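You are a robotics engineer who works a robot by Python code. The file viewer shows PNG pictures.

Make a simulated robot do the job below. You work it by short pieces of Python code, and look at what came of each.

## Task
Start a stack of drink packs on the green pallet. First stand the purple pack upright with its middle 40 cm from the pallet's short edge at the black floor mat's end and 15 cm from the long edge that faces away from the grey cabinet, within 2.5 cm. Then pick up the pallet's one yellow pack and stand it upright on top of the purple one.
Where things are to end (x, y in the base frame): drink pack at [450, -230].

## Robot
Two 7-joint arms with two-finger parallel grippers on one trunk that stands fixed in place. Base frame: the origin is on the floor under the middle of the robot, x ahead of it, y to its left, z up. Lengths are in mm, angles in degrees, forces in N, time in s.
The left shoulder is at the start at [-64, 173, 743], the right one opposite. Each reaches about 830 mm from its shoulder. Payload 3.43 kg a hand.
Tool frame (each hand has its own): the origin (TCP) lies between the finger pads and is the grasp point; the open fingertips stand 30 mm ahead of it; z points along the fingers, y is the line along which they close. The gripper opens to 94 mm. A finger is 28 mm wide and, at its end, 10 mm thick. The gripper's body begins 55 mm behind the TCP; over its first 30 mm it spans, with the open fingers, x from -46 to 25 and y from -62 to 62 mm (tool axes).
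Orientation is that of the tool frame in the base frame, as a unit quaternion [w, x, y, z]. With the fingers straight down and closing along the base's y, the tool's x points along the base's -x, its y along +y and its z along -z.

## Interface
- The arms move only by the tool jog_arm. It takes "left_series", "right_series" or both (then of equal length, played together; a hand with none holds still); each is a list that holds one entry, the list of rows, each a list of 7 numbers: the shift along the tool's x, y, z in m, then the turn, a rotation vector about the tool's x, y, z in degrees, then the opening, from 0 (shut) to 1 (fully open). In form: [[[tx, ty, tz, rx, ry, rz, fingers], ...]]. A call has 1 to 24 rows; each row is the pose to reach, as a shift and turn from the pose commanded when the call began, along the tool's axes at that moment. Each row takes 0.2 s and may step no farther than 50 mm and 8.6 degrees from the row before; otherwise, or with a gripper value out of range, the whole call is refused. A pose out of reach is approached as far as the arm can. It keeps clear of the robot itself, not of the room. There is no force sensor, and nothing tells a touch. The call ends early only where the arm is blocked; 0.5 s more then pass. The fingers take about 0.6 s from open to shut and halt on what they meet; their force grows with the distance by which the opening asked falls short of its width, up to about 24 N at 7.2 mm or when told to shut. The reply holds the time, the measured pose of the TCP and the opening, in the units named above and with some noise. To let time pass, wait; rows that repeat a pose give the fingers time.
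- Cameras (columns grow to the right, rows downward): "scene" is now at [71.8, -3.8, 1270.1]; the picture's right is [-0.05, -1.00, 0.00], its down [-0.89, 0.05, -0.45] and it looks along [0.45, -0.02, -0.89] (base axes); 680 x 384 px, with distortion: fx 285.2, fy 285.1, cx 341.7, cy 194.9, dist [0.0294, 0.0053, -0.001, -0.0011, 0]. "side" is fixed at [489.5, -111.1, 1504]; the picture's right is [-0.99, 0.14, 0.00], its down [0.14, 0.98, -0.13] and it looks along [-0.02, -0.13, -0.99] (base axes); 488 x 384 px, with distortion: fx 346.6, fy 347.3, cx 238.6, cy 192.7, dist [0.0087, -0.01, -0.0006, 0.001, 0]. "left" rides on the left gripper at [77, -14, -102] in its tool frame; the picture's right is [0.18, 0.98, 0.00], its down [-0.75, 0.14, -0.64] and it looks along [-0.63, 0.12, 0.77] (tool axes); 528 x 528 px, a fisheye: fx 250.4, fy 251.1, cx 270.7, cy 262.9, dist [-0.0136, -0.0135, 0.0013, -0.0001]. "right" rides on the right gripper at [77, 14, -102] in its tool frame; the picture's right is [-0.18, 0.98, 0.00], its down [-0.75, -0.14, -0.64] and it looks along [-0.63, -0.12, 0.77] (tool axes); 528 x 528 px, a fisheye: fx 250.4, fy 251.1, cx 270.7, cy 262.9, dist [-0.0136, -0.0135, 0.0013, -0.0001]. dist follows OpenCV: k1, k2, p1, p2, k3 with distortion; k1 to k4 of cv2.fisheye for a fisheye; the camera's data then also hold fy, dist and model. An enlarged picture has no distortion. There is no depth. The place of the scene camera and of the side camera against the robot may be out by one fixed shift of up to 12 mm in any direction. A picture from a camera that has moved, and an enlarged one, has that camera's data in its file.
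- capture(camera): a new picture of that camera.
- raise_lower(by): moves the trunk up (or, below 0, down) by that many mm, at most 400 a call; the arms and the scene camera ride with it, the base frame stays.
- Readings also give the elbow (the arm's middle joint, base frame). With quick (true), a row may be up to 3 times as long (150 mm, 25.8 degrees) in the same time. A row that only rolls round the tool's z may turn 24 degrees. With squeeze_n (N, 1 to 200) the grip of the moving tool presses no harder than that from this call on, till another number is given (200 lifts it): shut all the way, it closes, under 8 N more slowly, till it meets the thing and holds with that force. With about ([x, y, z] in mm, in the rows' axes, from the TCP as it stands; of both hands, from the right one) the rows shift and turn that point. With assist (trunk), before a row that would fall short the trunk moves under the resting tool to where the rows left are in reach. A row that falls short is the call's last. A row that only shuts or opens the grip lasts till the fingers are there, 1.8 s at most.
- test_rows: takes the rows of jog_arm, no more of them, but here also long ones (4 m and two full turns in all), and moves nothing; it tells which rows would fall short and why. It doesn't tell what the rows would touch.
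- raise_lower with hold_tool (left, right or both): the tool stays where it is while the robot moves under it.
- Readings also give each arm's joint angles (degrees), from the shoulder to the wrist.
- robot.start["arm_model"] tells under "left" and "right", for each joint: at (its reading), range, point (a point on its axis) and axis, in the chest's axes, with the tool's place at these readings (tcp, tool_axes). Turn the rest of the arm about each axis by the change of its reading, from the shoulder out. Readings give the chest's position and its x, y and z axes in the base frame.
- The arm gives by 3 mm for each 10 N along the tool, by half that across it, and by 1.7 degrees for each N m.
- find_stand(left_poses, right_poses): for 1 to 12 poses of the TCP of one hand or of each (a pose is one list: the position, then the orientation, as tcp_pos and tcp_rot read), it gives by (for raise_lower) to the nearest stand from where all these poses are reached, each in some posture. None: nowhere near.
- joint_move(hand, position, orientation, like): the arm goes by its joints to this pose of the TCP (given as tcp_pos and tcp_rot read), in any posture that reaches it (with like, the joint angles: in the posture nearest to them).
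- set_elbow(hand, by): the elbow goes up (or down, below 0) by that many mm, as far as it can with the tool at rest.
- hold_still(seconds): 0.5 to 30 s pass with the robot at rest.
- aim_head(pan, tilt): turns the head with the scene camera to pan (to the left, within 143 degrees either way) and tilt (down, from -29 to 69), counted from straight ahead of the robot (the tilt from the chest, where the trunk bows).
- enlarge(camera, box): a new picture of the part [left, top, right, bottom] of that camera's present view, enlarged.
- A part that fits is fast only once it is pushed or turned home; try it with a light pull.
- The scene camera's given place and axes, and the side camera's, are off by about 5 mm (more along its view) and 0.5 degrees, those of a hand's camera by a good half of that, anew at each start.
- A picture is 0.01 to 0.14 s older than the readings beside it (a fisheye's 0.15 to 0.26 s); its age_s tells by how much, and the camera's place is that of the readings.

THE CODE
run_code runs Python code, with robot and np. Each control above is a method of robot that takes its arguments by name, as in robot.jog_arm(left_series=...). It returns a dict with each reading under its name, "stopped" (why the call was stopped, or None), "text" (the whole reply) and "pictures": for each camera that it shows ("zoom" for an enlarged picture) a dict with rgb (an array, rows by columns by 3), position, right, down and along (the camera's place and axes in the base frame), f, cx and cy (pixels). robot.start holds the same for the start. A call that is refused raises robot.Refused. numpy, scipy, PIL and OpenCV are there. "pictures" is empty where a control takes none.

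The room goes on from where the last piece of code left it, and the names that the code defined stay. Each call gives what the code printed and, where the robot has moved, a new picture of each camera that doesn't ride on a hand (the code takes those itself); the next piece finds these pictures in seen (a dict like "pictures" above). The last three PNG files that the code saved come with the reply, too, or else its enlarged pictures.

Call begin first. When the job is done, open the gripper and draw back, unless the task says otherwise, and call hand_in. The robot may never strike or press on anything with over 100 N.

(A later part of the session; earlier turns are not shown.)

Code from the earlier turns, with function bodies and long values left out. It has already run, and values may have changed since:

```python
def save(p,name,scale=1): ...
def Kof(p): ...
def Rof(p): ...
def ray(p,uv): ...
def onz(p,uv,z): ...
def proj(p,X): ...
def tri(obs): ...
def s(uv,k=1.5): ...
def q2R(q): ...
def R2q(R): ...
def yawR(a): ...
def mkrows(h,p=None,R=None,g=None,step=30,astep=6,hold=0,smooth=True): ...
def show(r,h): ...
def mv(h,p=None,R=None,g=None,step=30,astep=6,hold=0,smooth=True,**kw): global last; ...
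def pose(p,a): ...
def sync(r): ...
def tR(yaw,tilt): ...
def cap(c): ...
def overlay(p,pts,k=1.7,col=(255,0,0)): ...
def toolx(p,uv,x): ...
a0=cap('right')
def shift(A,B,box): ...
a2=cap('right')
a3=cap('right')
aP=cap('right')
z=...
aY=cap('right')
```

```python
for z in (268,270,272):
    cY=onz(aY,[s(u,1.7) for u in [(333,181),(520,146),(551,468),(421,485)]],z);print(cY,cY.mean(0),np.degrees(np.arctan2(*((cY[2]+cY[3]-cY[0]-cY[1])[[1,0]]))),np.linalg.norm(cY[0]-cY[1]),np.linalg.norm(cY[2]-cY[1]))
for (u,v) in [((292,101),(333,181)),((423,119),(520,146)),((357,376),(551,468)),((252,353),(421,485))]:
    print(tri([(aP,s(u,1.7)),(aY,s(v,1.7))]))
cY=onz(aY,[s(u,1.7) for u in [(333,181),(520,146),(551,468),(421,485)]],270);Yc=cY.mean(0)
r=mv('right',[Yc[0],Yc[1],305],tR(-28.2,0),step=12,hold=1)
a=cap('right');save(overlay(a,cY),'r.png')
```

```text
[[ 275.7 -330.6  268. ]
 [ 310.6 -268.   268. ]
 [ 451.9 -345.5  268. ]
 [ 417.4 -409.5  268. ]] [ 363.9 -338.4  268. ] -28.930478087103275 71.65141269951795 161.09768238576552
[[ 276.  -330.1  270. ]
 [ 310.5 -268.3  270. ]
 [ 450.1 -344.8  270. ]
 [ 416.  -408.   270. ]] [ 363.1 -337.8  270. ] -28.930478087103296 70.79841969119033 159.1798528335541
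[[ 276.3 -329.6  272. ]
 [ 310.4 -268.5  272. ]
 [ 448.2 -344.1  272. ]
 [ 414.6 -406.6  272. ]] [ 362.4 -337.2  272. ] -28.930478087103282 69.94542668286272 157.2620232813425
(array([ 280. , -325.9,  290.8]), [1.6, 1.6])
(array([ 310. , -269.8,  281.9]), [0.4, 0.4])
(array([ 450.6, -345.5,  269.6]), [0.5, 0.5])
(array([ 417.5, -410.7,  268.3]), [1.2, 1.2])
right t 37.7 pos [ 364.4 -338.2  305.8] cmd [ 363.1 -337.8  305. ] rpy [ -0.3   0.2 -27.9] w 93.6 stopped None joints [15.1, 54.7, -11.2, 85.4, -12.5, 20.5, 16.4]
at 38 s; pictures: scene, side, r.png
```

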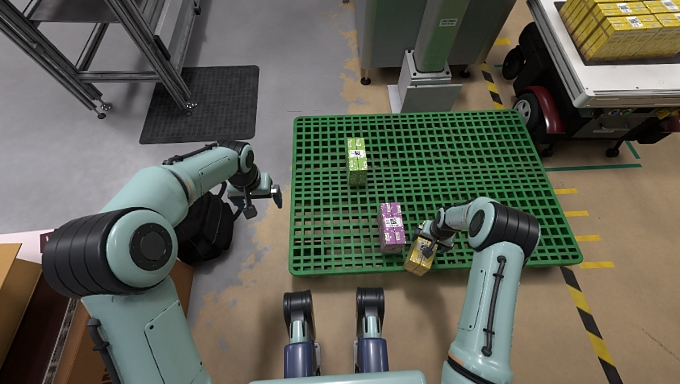

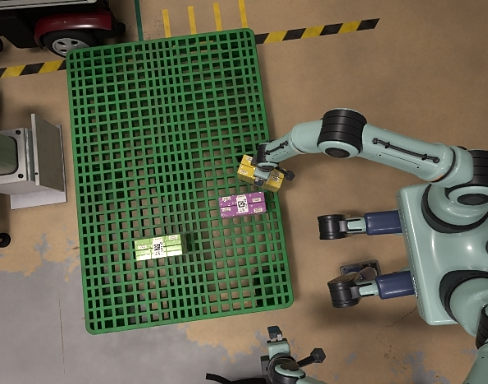

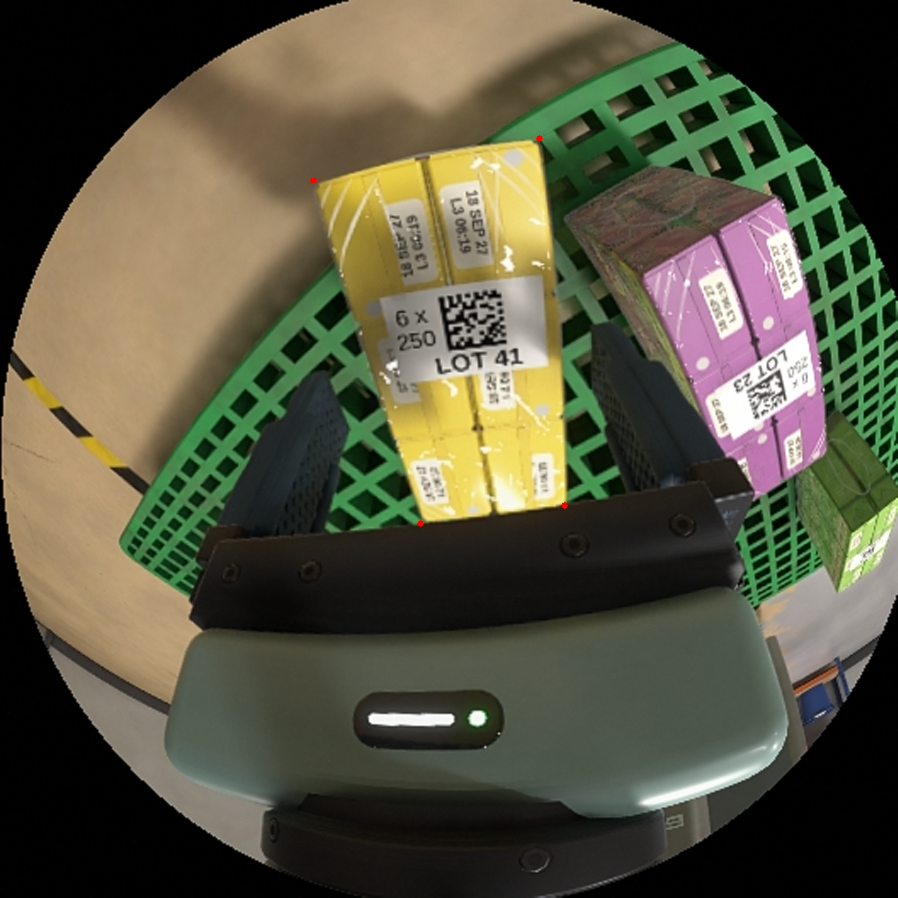

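```python
r=mv('right',[362.5,-337.8,278],tR(-28.8,0),step=7,hold=2)
r=mv('right',g=0.0,hold=5)
y0=cap('right');save(y0,'r.png',1.7); gY=r
```

```text
right t 39.4 pos [ 364.9 -337.6  277.3] cmd [ 362.5 -337.8  278. ] rpy [ -0.3   0.1 -28.9] w 93.6 stopped None joints [16.2, 59.3, -11.0, 81.4, -11.8, 19.8, 16.7]
right t 41.0 pos [ 362.9 -336.9  278.6] cmd [ 362.5 -337.8  278. ] rpy [ -0.1  -0.  -28.9] w 74.7 stopped None joints [16.1, 59.3, -11.0, 81.5, -11.8, 19.7, 16.7]
at 41 s; pictures: scene, side, r.png
```

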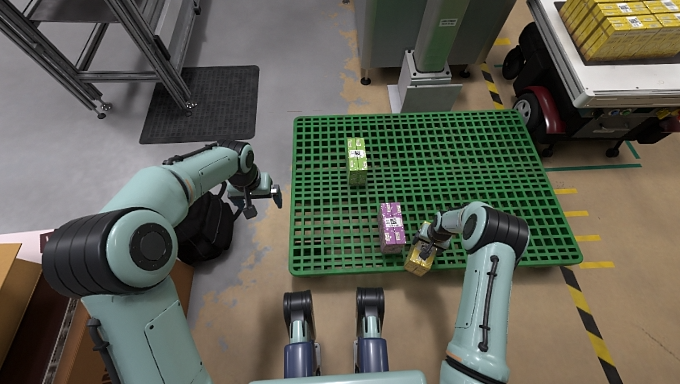

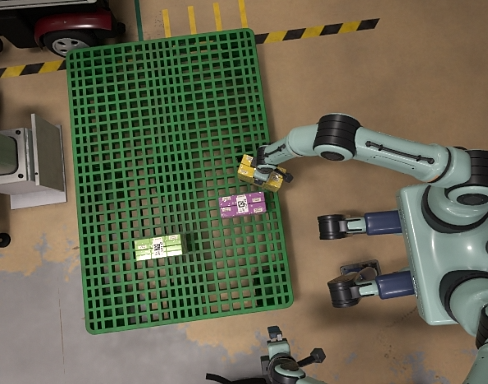

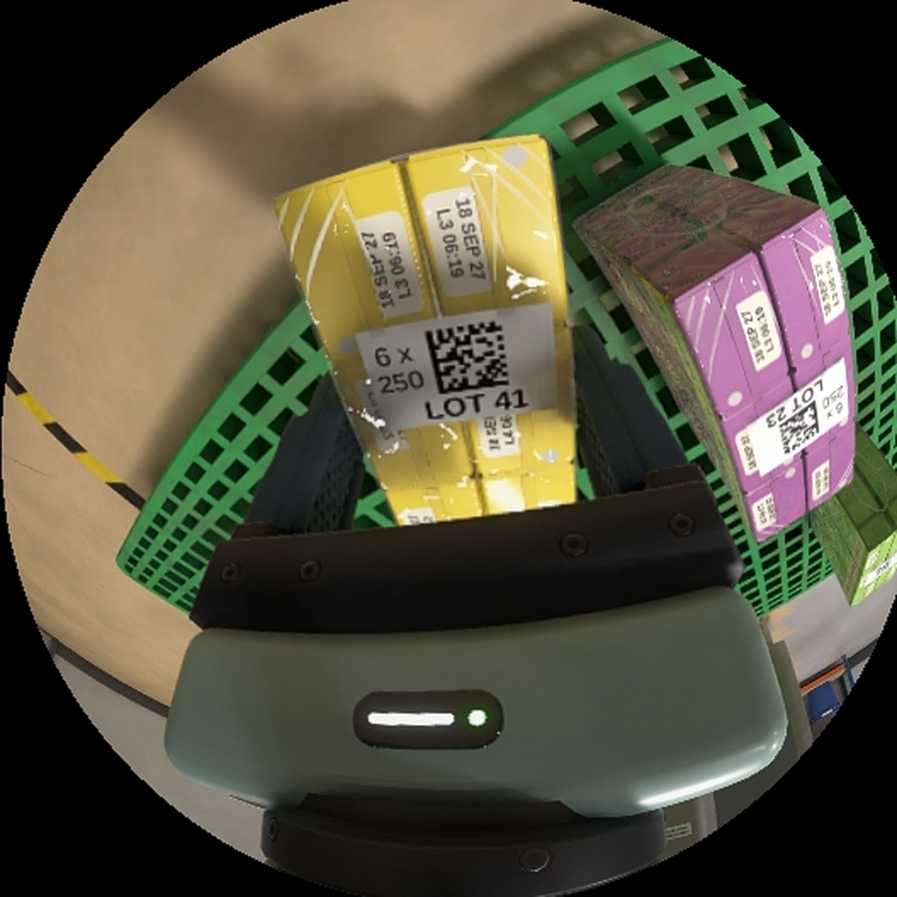

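```python
r=mv('right',[362.5,-337.8,293],step=3,hold=2)
y1=cap('right')
def ysh(y1): print(shift(y0,y1,(215,185,325,250)),shift(y0,y1,(205,110,295,180)))
ysh(y1)
save(np.hstack([y0['rgb'],y1['rgb']]),'r.png',1.3)
```

```text
right t 43.1 pos [ 362.  -337.9  291.7] cmd [ 362.5 -337.8  293. ] rpy [ -0.2   0.2 -28.9] w 74.7 stopped None joints [15.4, 56.8, -11.3, 83.9, -11.8, 20.0, 16.8]
(0.0, 0.0, 0.99) (0.25, 0.0, 1.0)
at 43 s; pictures: scene, side, r.png
```

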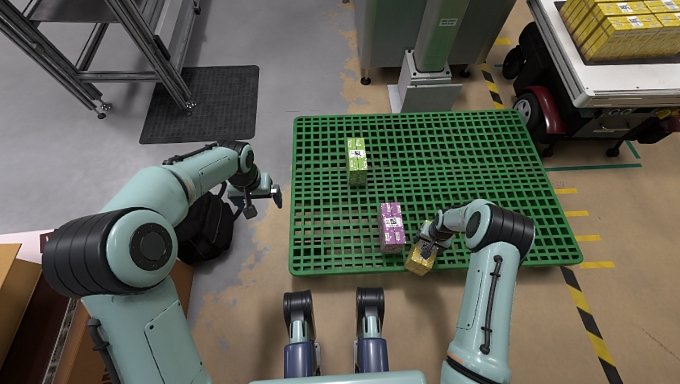

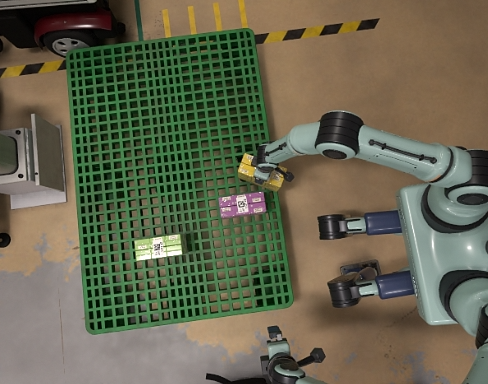

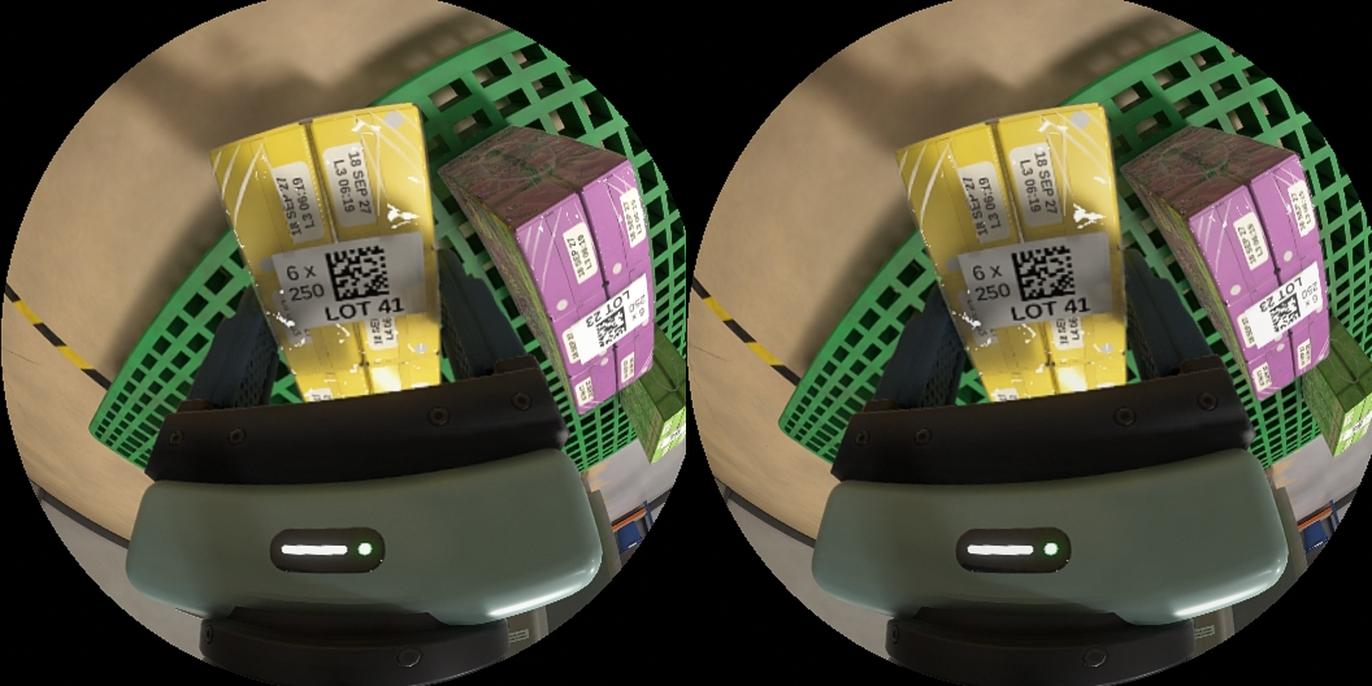

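```python
r=mv('right',[372,-343,442],step=11,hold=1)
y1=cap('right');ysh(y1)
for p,yw,t in [([450,20,400],-90,50),([450,40,400],-75,45)]:
    rows,_=mkrows('left',p,tR(yw,t),astep=6.5)
    print(len(rows),robot.test_rows(left_series=[rows])['text'])
save(y1,'r.png',1.5)
```

```text
right t 47.7 pos [ 372.6 -343.7  440.6] cmd [ 372. -343.  442.] rpy [ -0.1   0.2 -28.9] w 74.7 stopped None joints [11.0, 34.5, -10.9, 95.1, -14.8, 31.8, 18.8]
(0.0, 0.0, 0.97) (0.0, 0.0, 0.97)
24 every row is in reach
20 every row is in reach
at 48 s; pictures: scene, side, r.png
```

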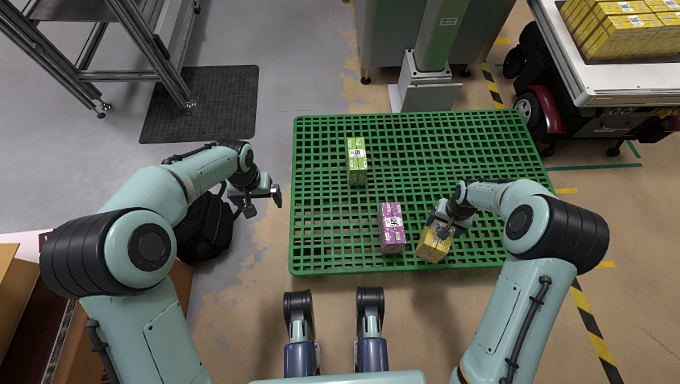

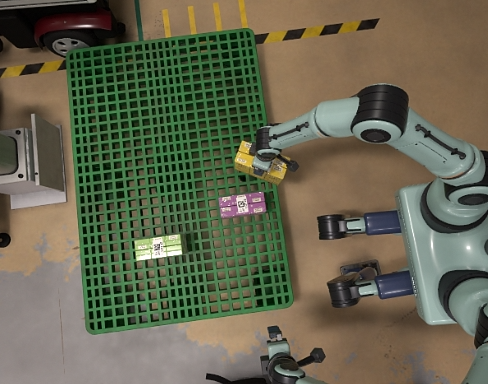

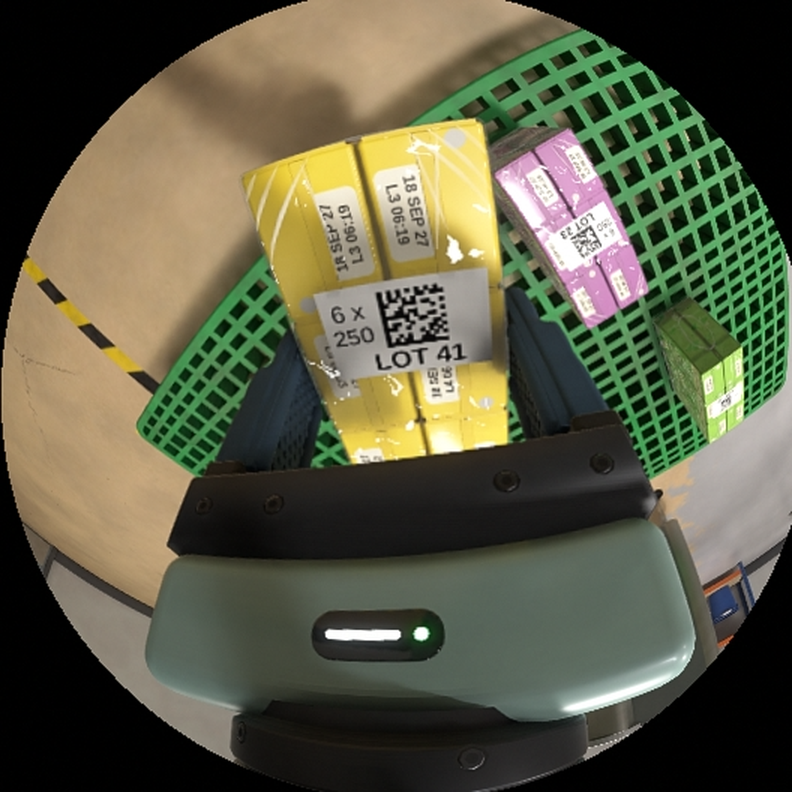

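```python
r=mv('left',[450,20,400],tR(-90,50),astep=6.5)
print(r['left_elbow'])
y1=cap('right');ysh(y1)
r=mv('right',[449.5,-231,440],tR(-0.3,0),step=10,astep=2,hold=1)
y1=cap('right');ysh(y1)
b=cap('left');save(b,'l.png',1.5);save(y1,'r.png',1.5)
```

```text
left t 52.8 pos [451.1  20.7 399.5] cmd [450.  20. 400.] rpy [ -0.3 -50.  -89.8] w 94.0 stopped None joints [27.9, 72.8, 49.1, 71.1, -21.9, 42.0, -93.0]
[225.9, 312.7, 677.0]
(0.0, 0.0, 0.96) (0.25, 0.0, 0.96)
right t 57.4 pos [ 449.6 -231.4  438.8] cmd [ 449.5 -231.   440. ] rpy [ 0.1  0.  -0.5] w 74.7 stopped None joints [0.9, 44.4, -5.6, 80.9, -22.1, 40.8, 8.5]
(0.0, 0.0, 0.9) (0.0, 0.0, 0.63)
at 57 s; pictures: scene, side, l.png, r.png
```

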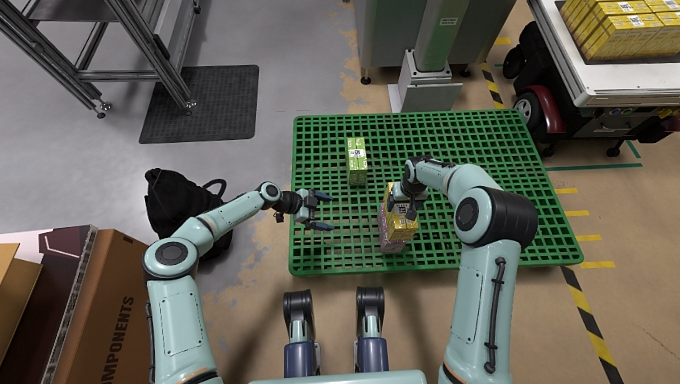

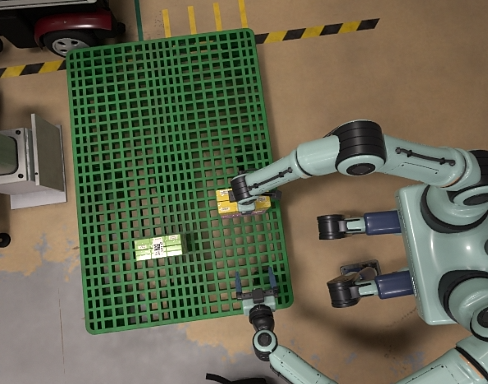

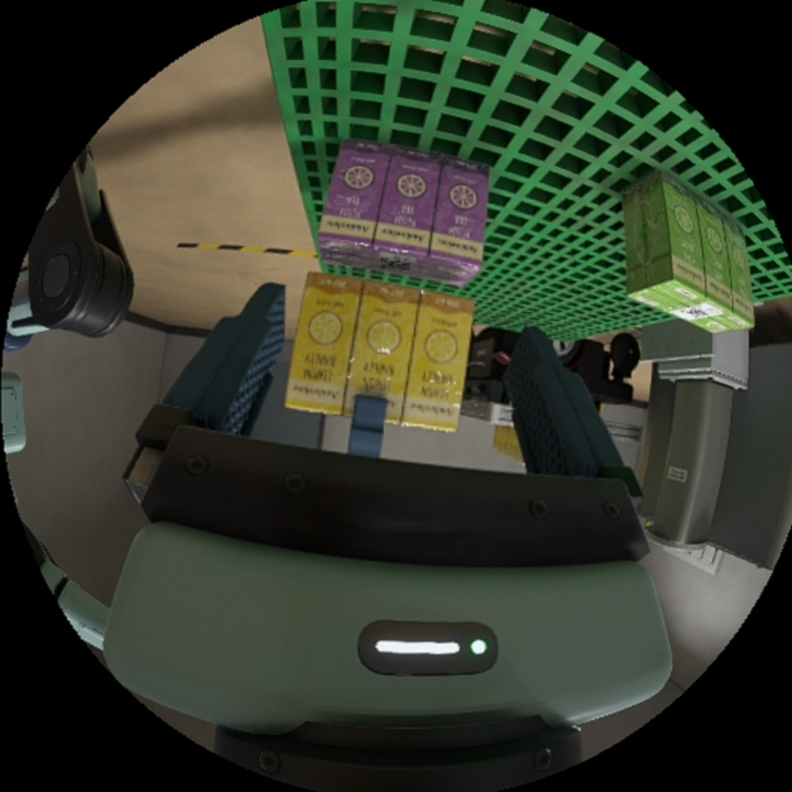

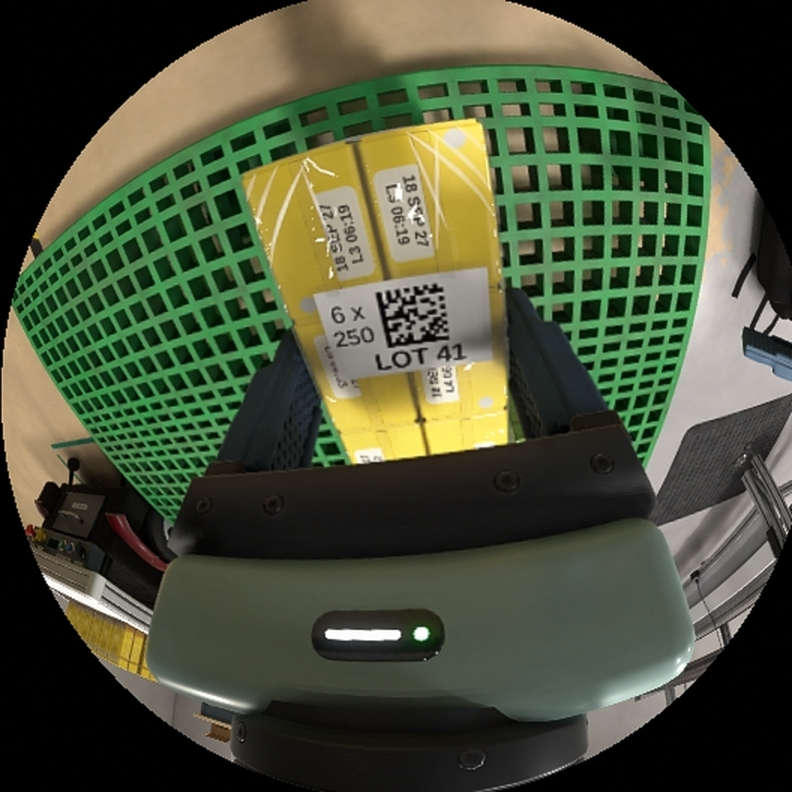

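```python
r=mv('right',[449.5,-231,420],step=5,hold=1)
bz=robot.enlarge(camera='left',box=[180,85,340,300])['pictures']['zoom']
save(bz['rgb'][::-1,::-1],'l.png',1.8)
sz=robot.enlarge(camera='scene',box=[355,170,445,265])['pictures']['zoom'];save(sz,'s.png',1.5)
```

```text
right t 58.9 pos [ 450.  -233.1  420.2] cmd [ 449.5 -231.   420. ] rpy [ 0.1  0.  -0.5] w 74.7 stopped None joints [1.5, 47.0, -5.7, 79.6, -22.1, 39.3, 8.5]
at 59 s; pictures: scene, side, l.png, s.png
```

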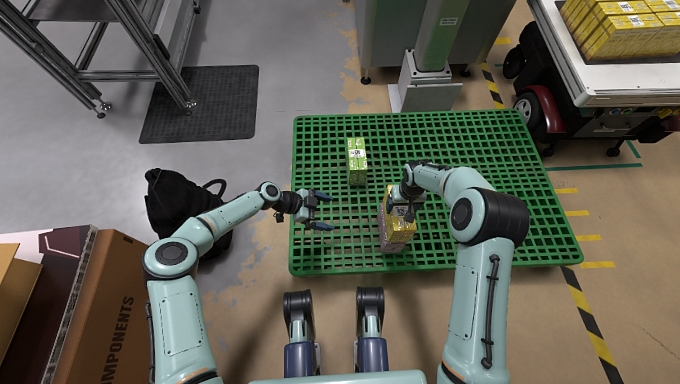

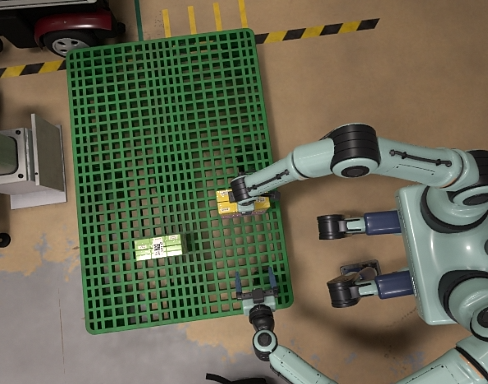

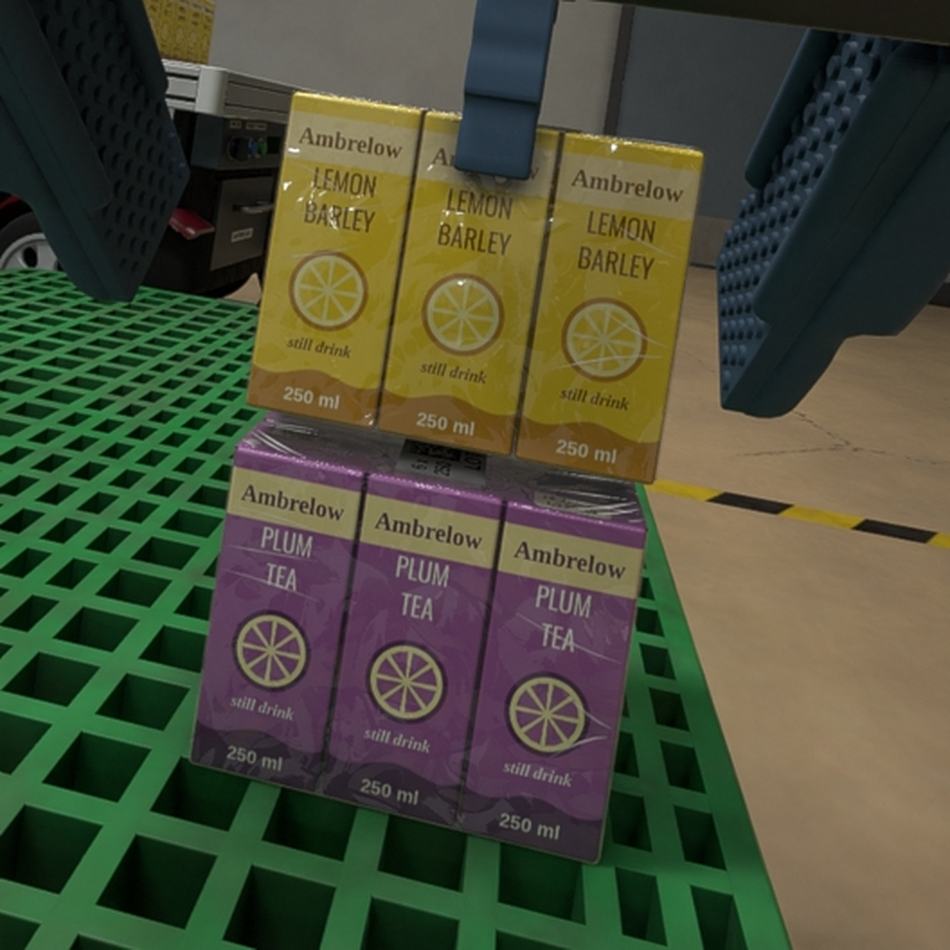

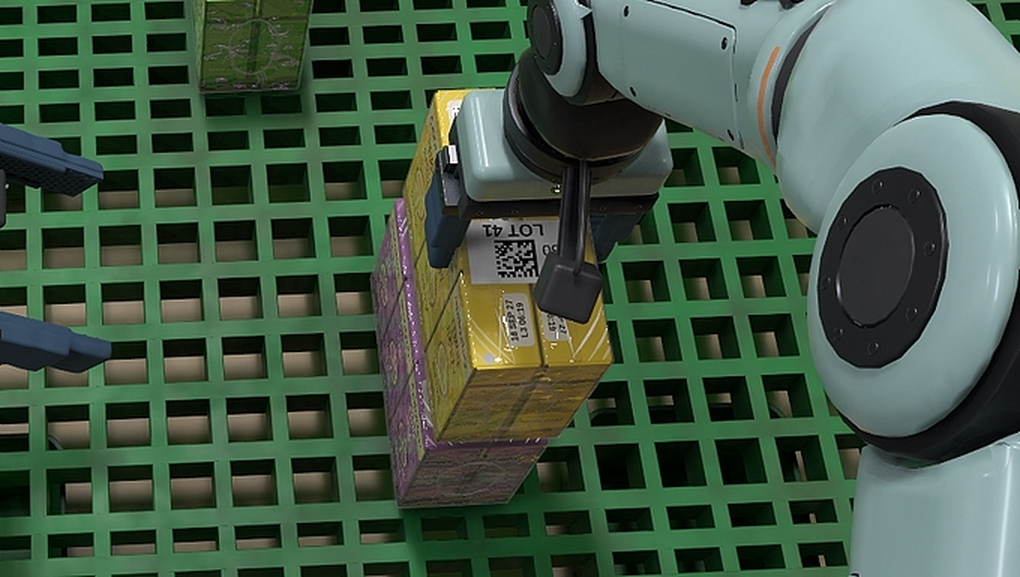

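```python
def fl(u,k=1.8): v=s(u,k); return (527-v[0],527-v[1])
def ony(p,uv,y):
    d=ray(p,uv); o=np.array(p['position'],float); return o+d*((y-o[1])/d[:,1])[:,None]
print('purple face',ony(bz,[fl(u) for u in [(235,446),(645,528),(599,863),(190,760)]],-194.5))
print('yellow face',ony(bz,[fl(u) for u in [(294,93),(703,151),(653,483),(247,404)]],-195.5))
print('yb',tri([(bz,fl((653,483))),(sz,s((436,440)))]),tri([(bz,fl((247,404))),(sz,s((403,195)))]))
print('pt',tri([(bz,fl((645,528))),(sz,s((427,450)))]),tri([(bz,fl((235,446))),(sz,s((395,203)))]))
print('pb',tri([(bz,fl((599,863))),(sz,s((398,506)))]))
print('yt',tri([(bz,fl((703,151))),(sz,s((471,369)))]))
```

```text
purple face [[ 534.2 -194.5  267.9]
 [ 371.  -194.5  266.9]
 [ 369.8 -194.5  137.4]
 [ 534.3 -194.5  139.3]]
yellow face [[ 531.  -195.5  412.1]
 [ 369.9 -195.5  412.1]
 [ 370.3 -195.5  284. ]
 [ 532.1 -195.5  285.1]]
yb (array([ 371.1, -181.2,  288.2]), [2.1, 2.1]) (array([ 525.9, -179.6,  290. ]), [1.9, 1.9])
pt (array([ 371.2, -178.5,  272. ]), [3.0, 3.0]) (array([ 527.7, -176.8,  274.4]), [1.6, 1.6])
pb (array([ 371. , -176.8,  149.8]), [2.4, 2.4])
yt (array([ 370.4, -181.1,  410.9]), [2.4, 2.4])
at 59 s; pictures: none, as the robot has not moved
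```

```python
r=mv('right',[449.5,-228.8,408],step=3,hold=2)
bz=robot.enlarge(camera='left',box=[180,85,340,300])['pictures']['zoom']
save(bz['rgb'][::-1,::-1],'l.png',1.8)
sz=robot.enlarge(camera='scene',box=[365,180,435,260])['pictures']['zoom'];save(sz,'s.png',1.5)
```

```text
right t 60.8 pos [ 450.4 -229.1  408.1] cmd [ 449.5 -228.8  408. ] rpy [-0.   0.1 -0.5] w 74.7 stopped None joints [1.5, 48.7, -6.0, 78.8, -22.3, 38.6, 8.9]
at 61 s; pictures: scene, side, l.png, s.png
```

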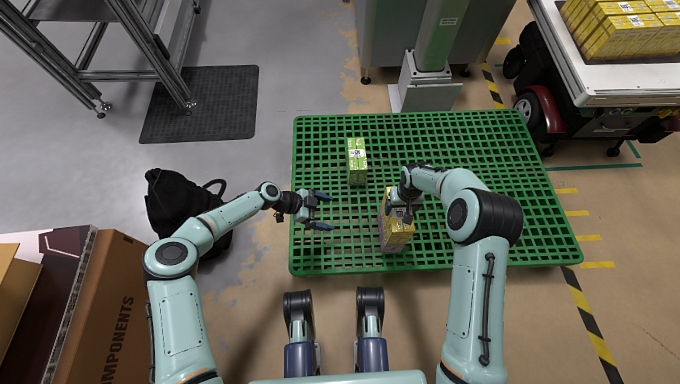

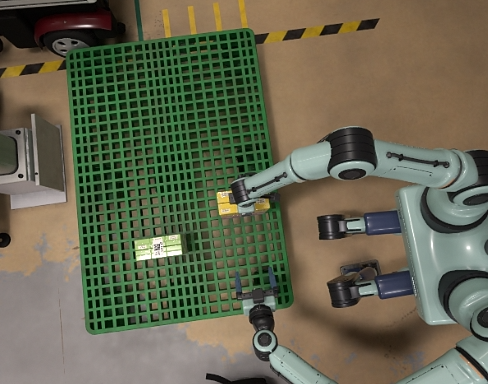

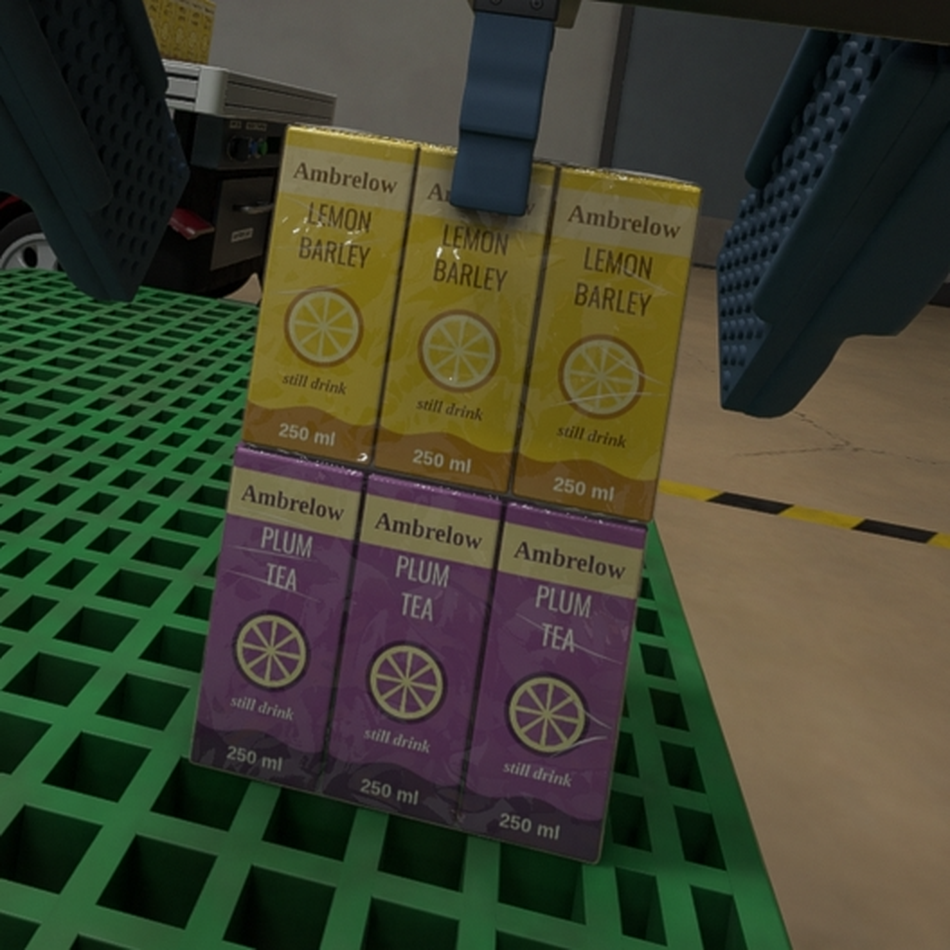

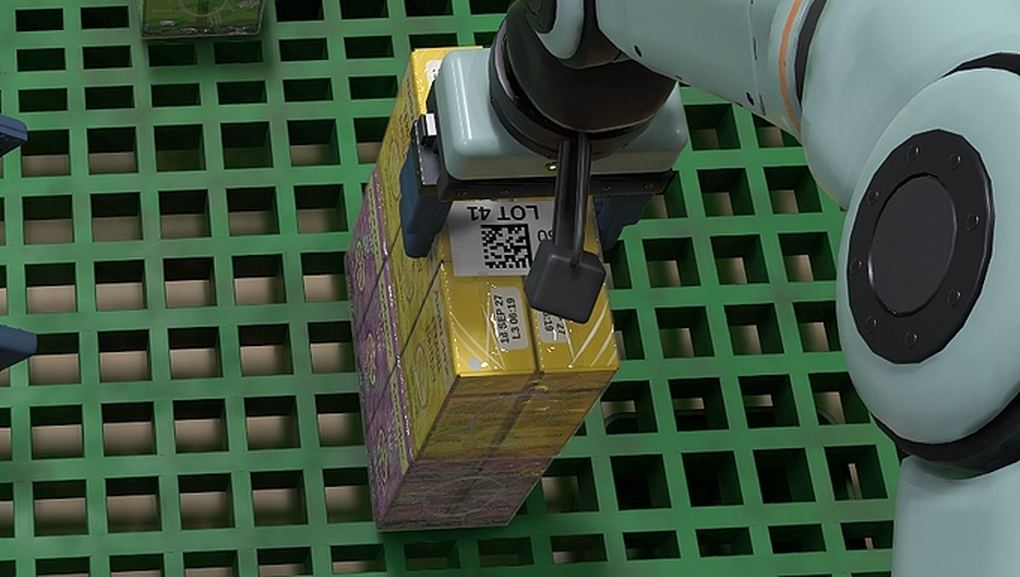

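```python
r=mv('right',[450.5,-228.8,405.5],step=2,hold=2)
bz0=robot.enlarge(camera='left',box=[180,85,340,300])['pictures']['zoom']
r=mv('right',g=1.0,hold=4)
r=mv('right',[450.5,-228.8,480],step=12,hold=1)
bz=robot.enlarge(camera='left',box=[180,85,340,300])['pictures']['zoom']
save(np.hstack([bz0['rgb'][::-1,::-1],bz['rgb'][::-1,::-1]]),'l.png',1.3)
save(cap('right'),'r.png',1.5)
```

```text
right t 61.9 pos [ 451.5 -229.3  407. ] cmd [ 450.5 -228.8  405.5] rpy [-0.1  0.1 -0.5] w 74.7 stopped None joints [1.5, 48.9, -6.0, 78.3, -22.2, 38.9, 8.9]
right t 63.3 pos [ 451.3 -229.6  404.8] cmd [ 450.5 -228.8  405.5] rpy [-0.1  0.1 -0.5] w 93.5 stopped None joints [1.6, 49.4, -6.0, 78.0, -22.2, 38.7, 8.8]
right t 65.7 pos [ 449.9 -228.3  480.6] cmd [ 450.5 -228.8  480. ] rpy [-0.   0.1 -0.5] w 93.5 stopped None joints [-1.1, 39.8, -5.7, 81.9, -21.6, 45.0, 8.8]
at 66 s; pictures: scene, side, l.png, r.png
```

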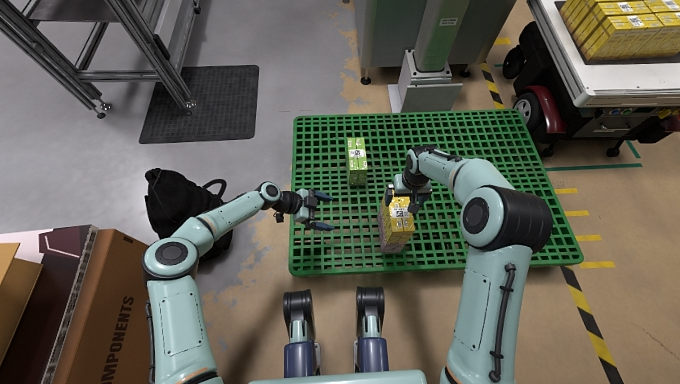

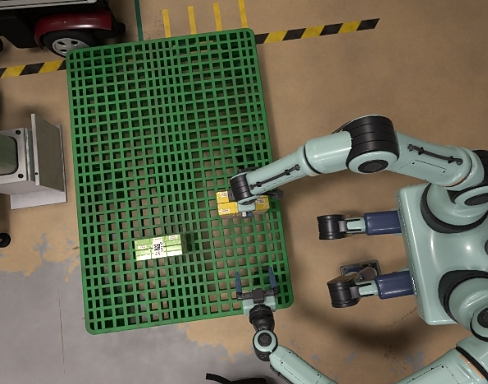

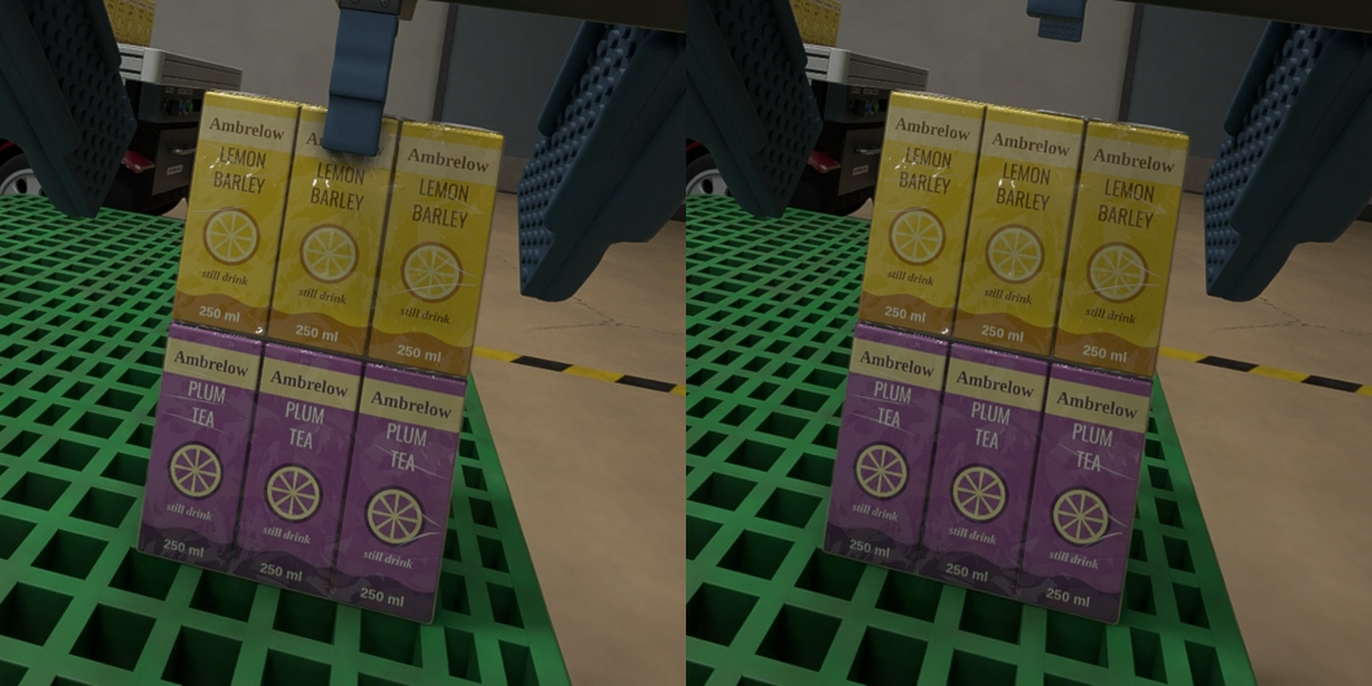

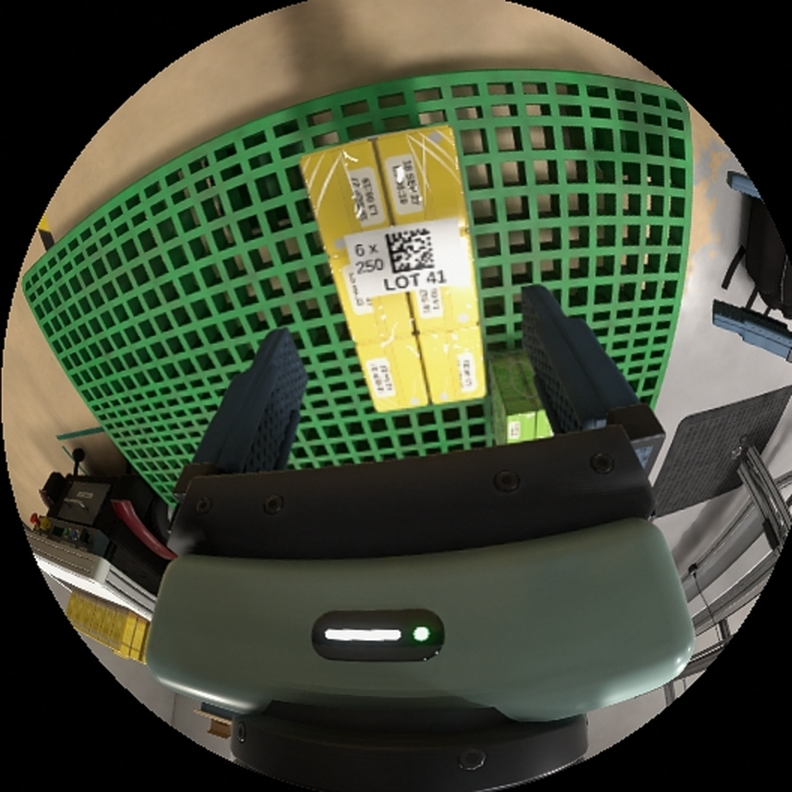

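```python
aF=cap('right')
c=onz(aF,[s(u,1.5) for u in [(300,155),(452,125),(486,397),(377,411)]],397);print('yellow top',c,c.mean(0))
r=mv('right',[420,-260,560],step=25)
r=mv('right',[370,-380,570],step=25)
r=mv('left',[426,170,560],tR(0,0),astep=6.5)
r=robot.hold_still(seconds=3)
sz=robot.enlarge(camera='scene',box=[280,120,470,285])['pictures']['zoom'];save(sz,'s.png',1.5)
dz=robot.enlarge(camera='side',box=[120,150,310,340])['pictures']['zoom'];save(dz,'d.png',1.8)
```

```text
yellow top [[ 370.7 -265.4  397. ]
 [ 371.9 -192.8  397. ]
 [ 537.3 -192.9  397. ]
 [ 535.6 -265.8  397. ]] [ 453.9 -229.2  397. ]
right t 67.4 pos [ 420.6 -260.2  560.2] cmd [ 420. -260.  560.] rpy [-0.   0.1 -0.5] w 93.5 stopped None joints [-0.7, 26.1, -5.6, 89.6, -20.9, 50.3, 5.5]
right t 69.5 pos [ 371.2 -380.5  570.6] cmd [ 370. -380.  570.] rpy [ 0.   0.  -0.5] w 93.5 stopped None joints [14.1, 19.2, -6.5, 92.6, -15.0, 48.9, -13.9]
left t 74.5 pos [426.9 171.1 559.1] cmd [426. 170. 560.] rpy [-0.2 -0.1 -0.1] w 94.0 stopped None joints [-15.5, 29.8, -12.0, 90.2, -19.4, 49.4, 14.3]
at 78 s; pictures: scene, side, s.png, d.png
```

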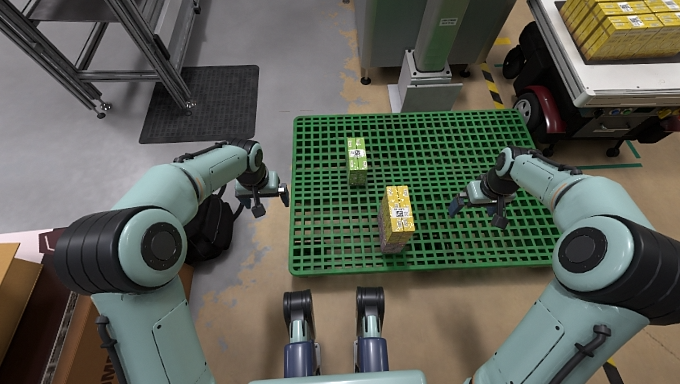

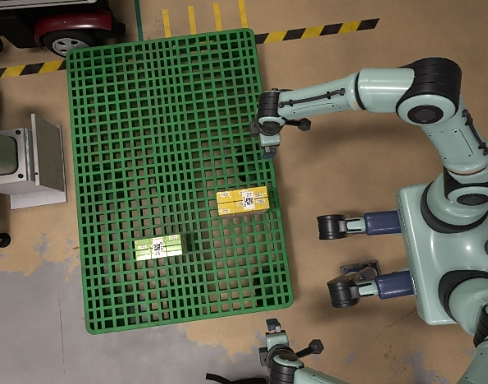

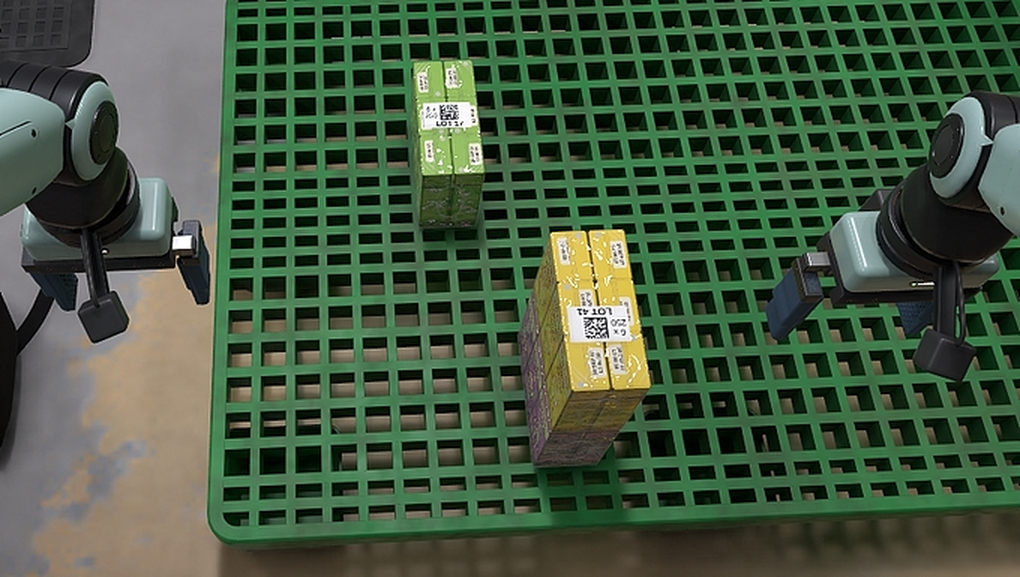

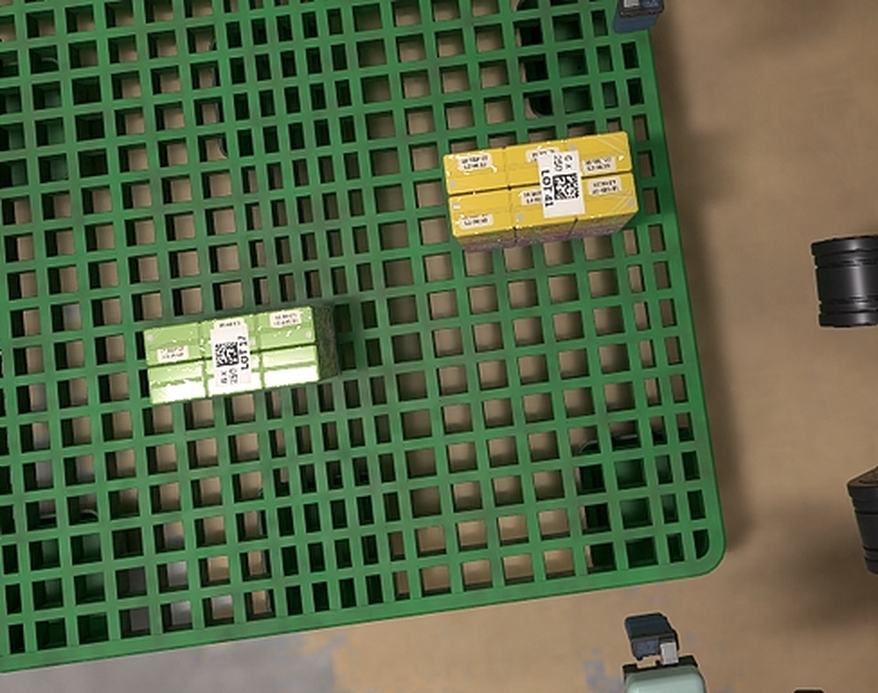

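Request:
hand_in()

```text
Handed in.
```

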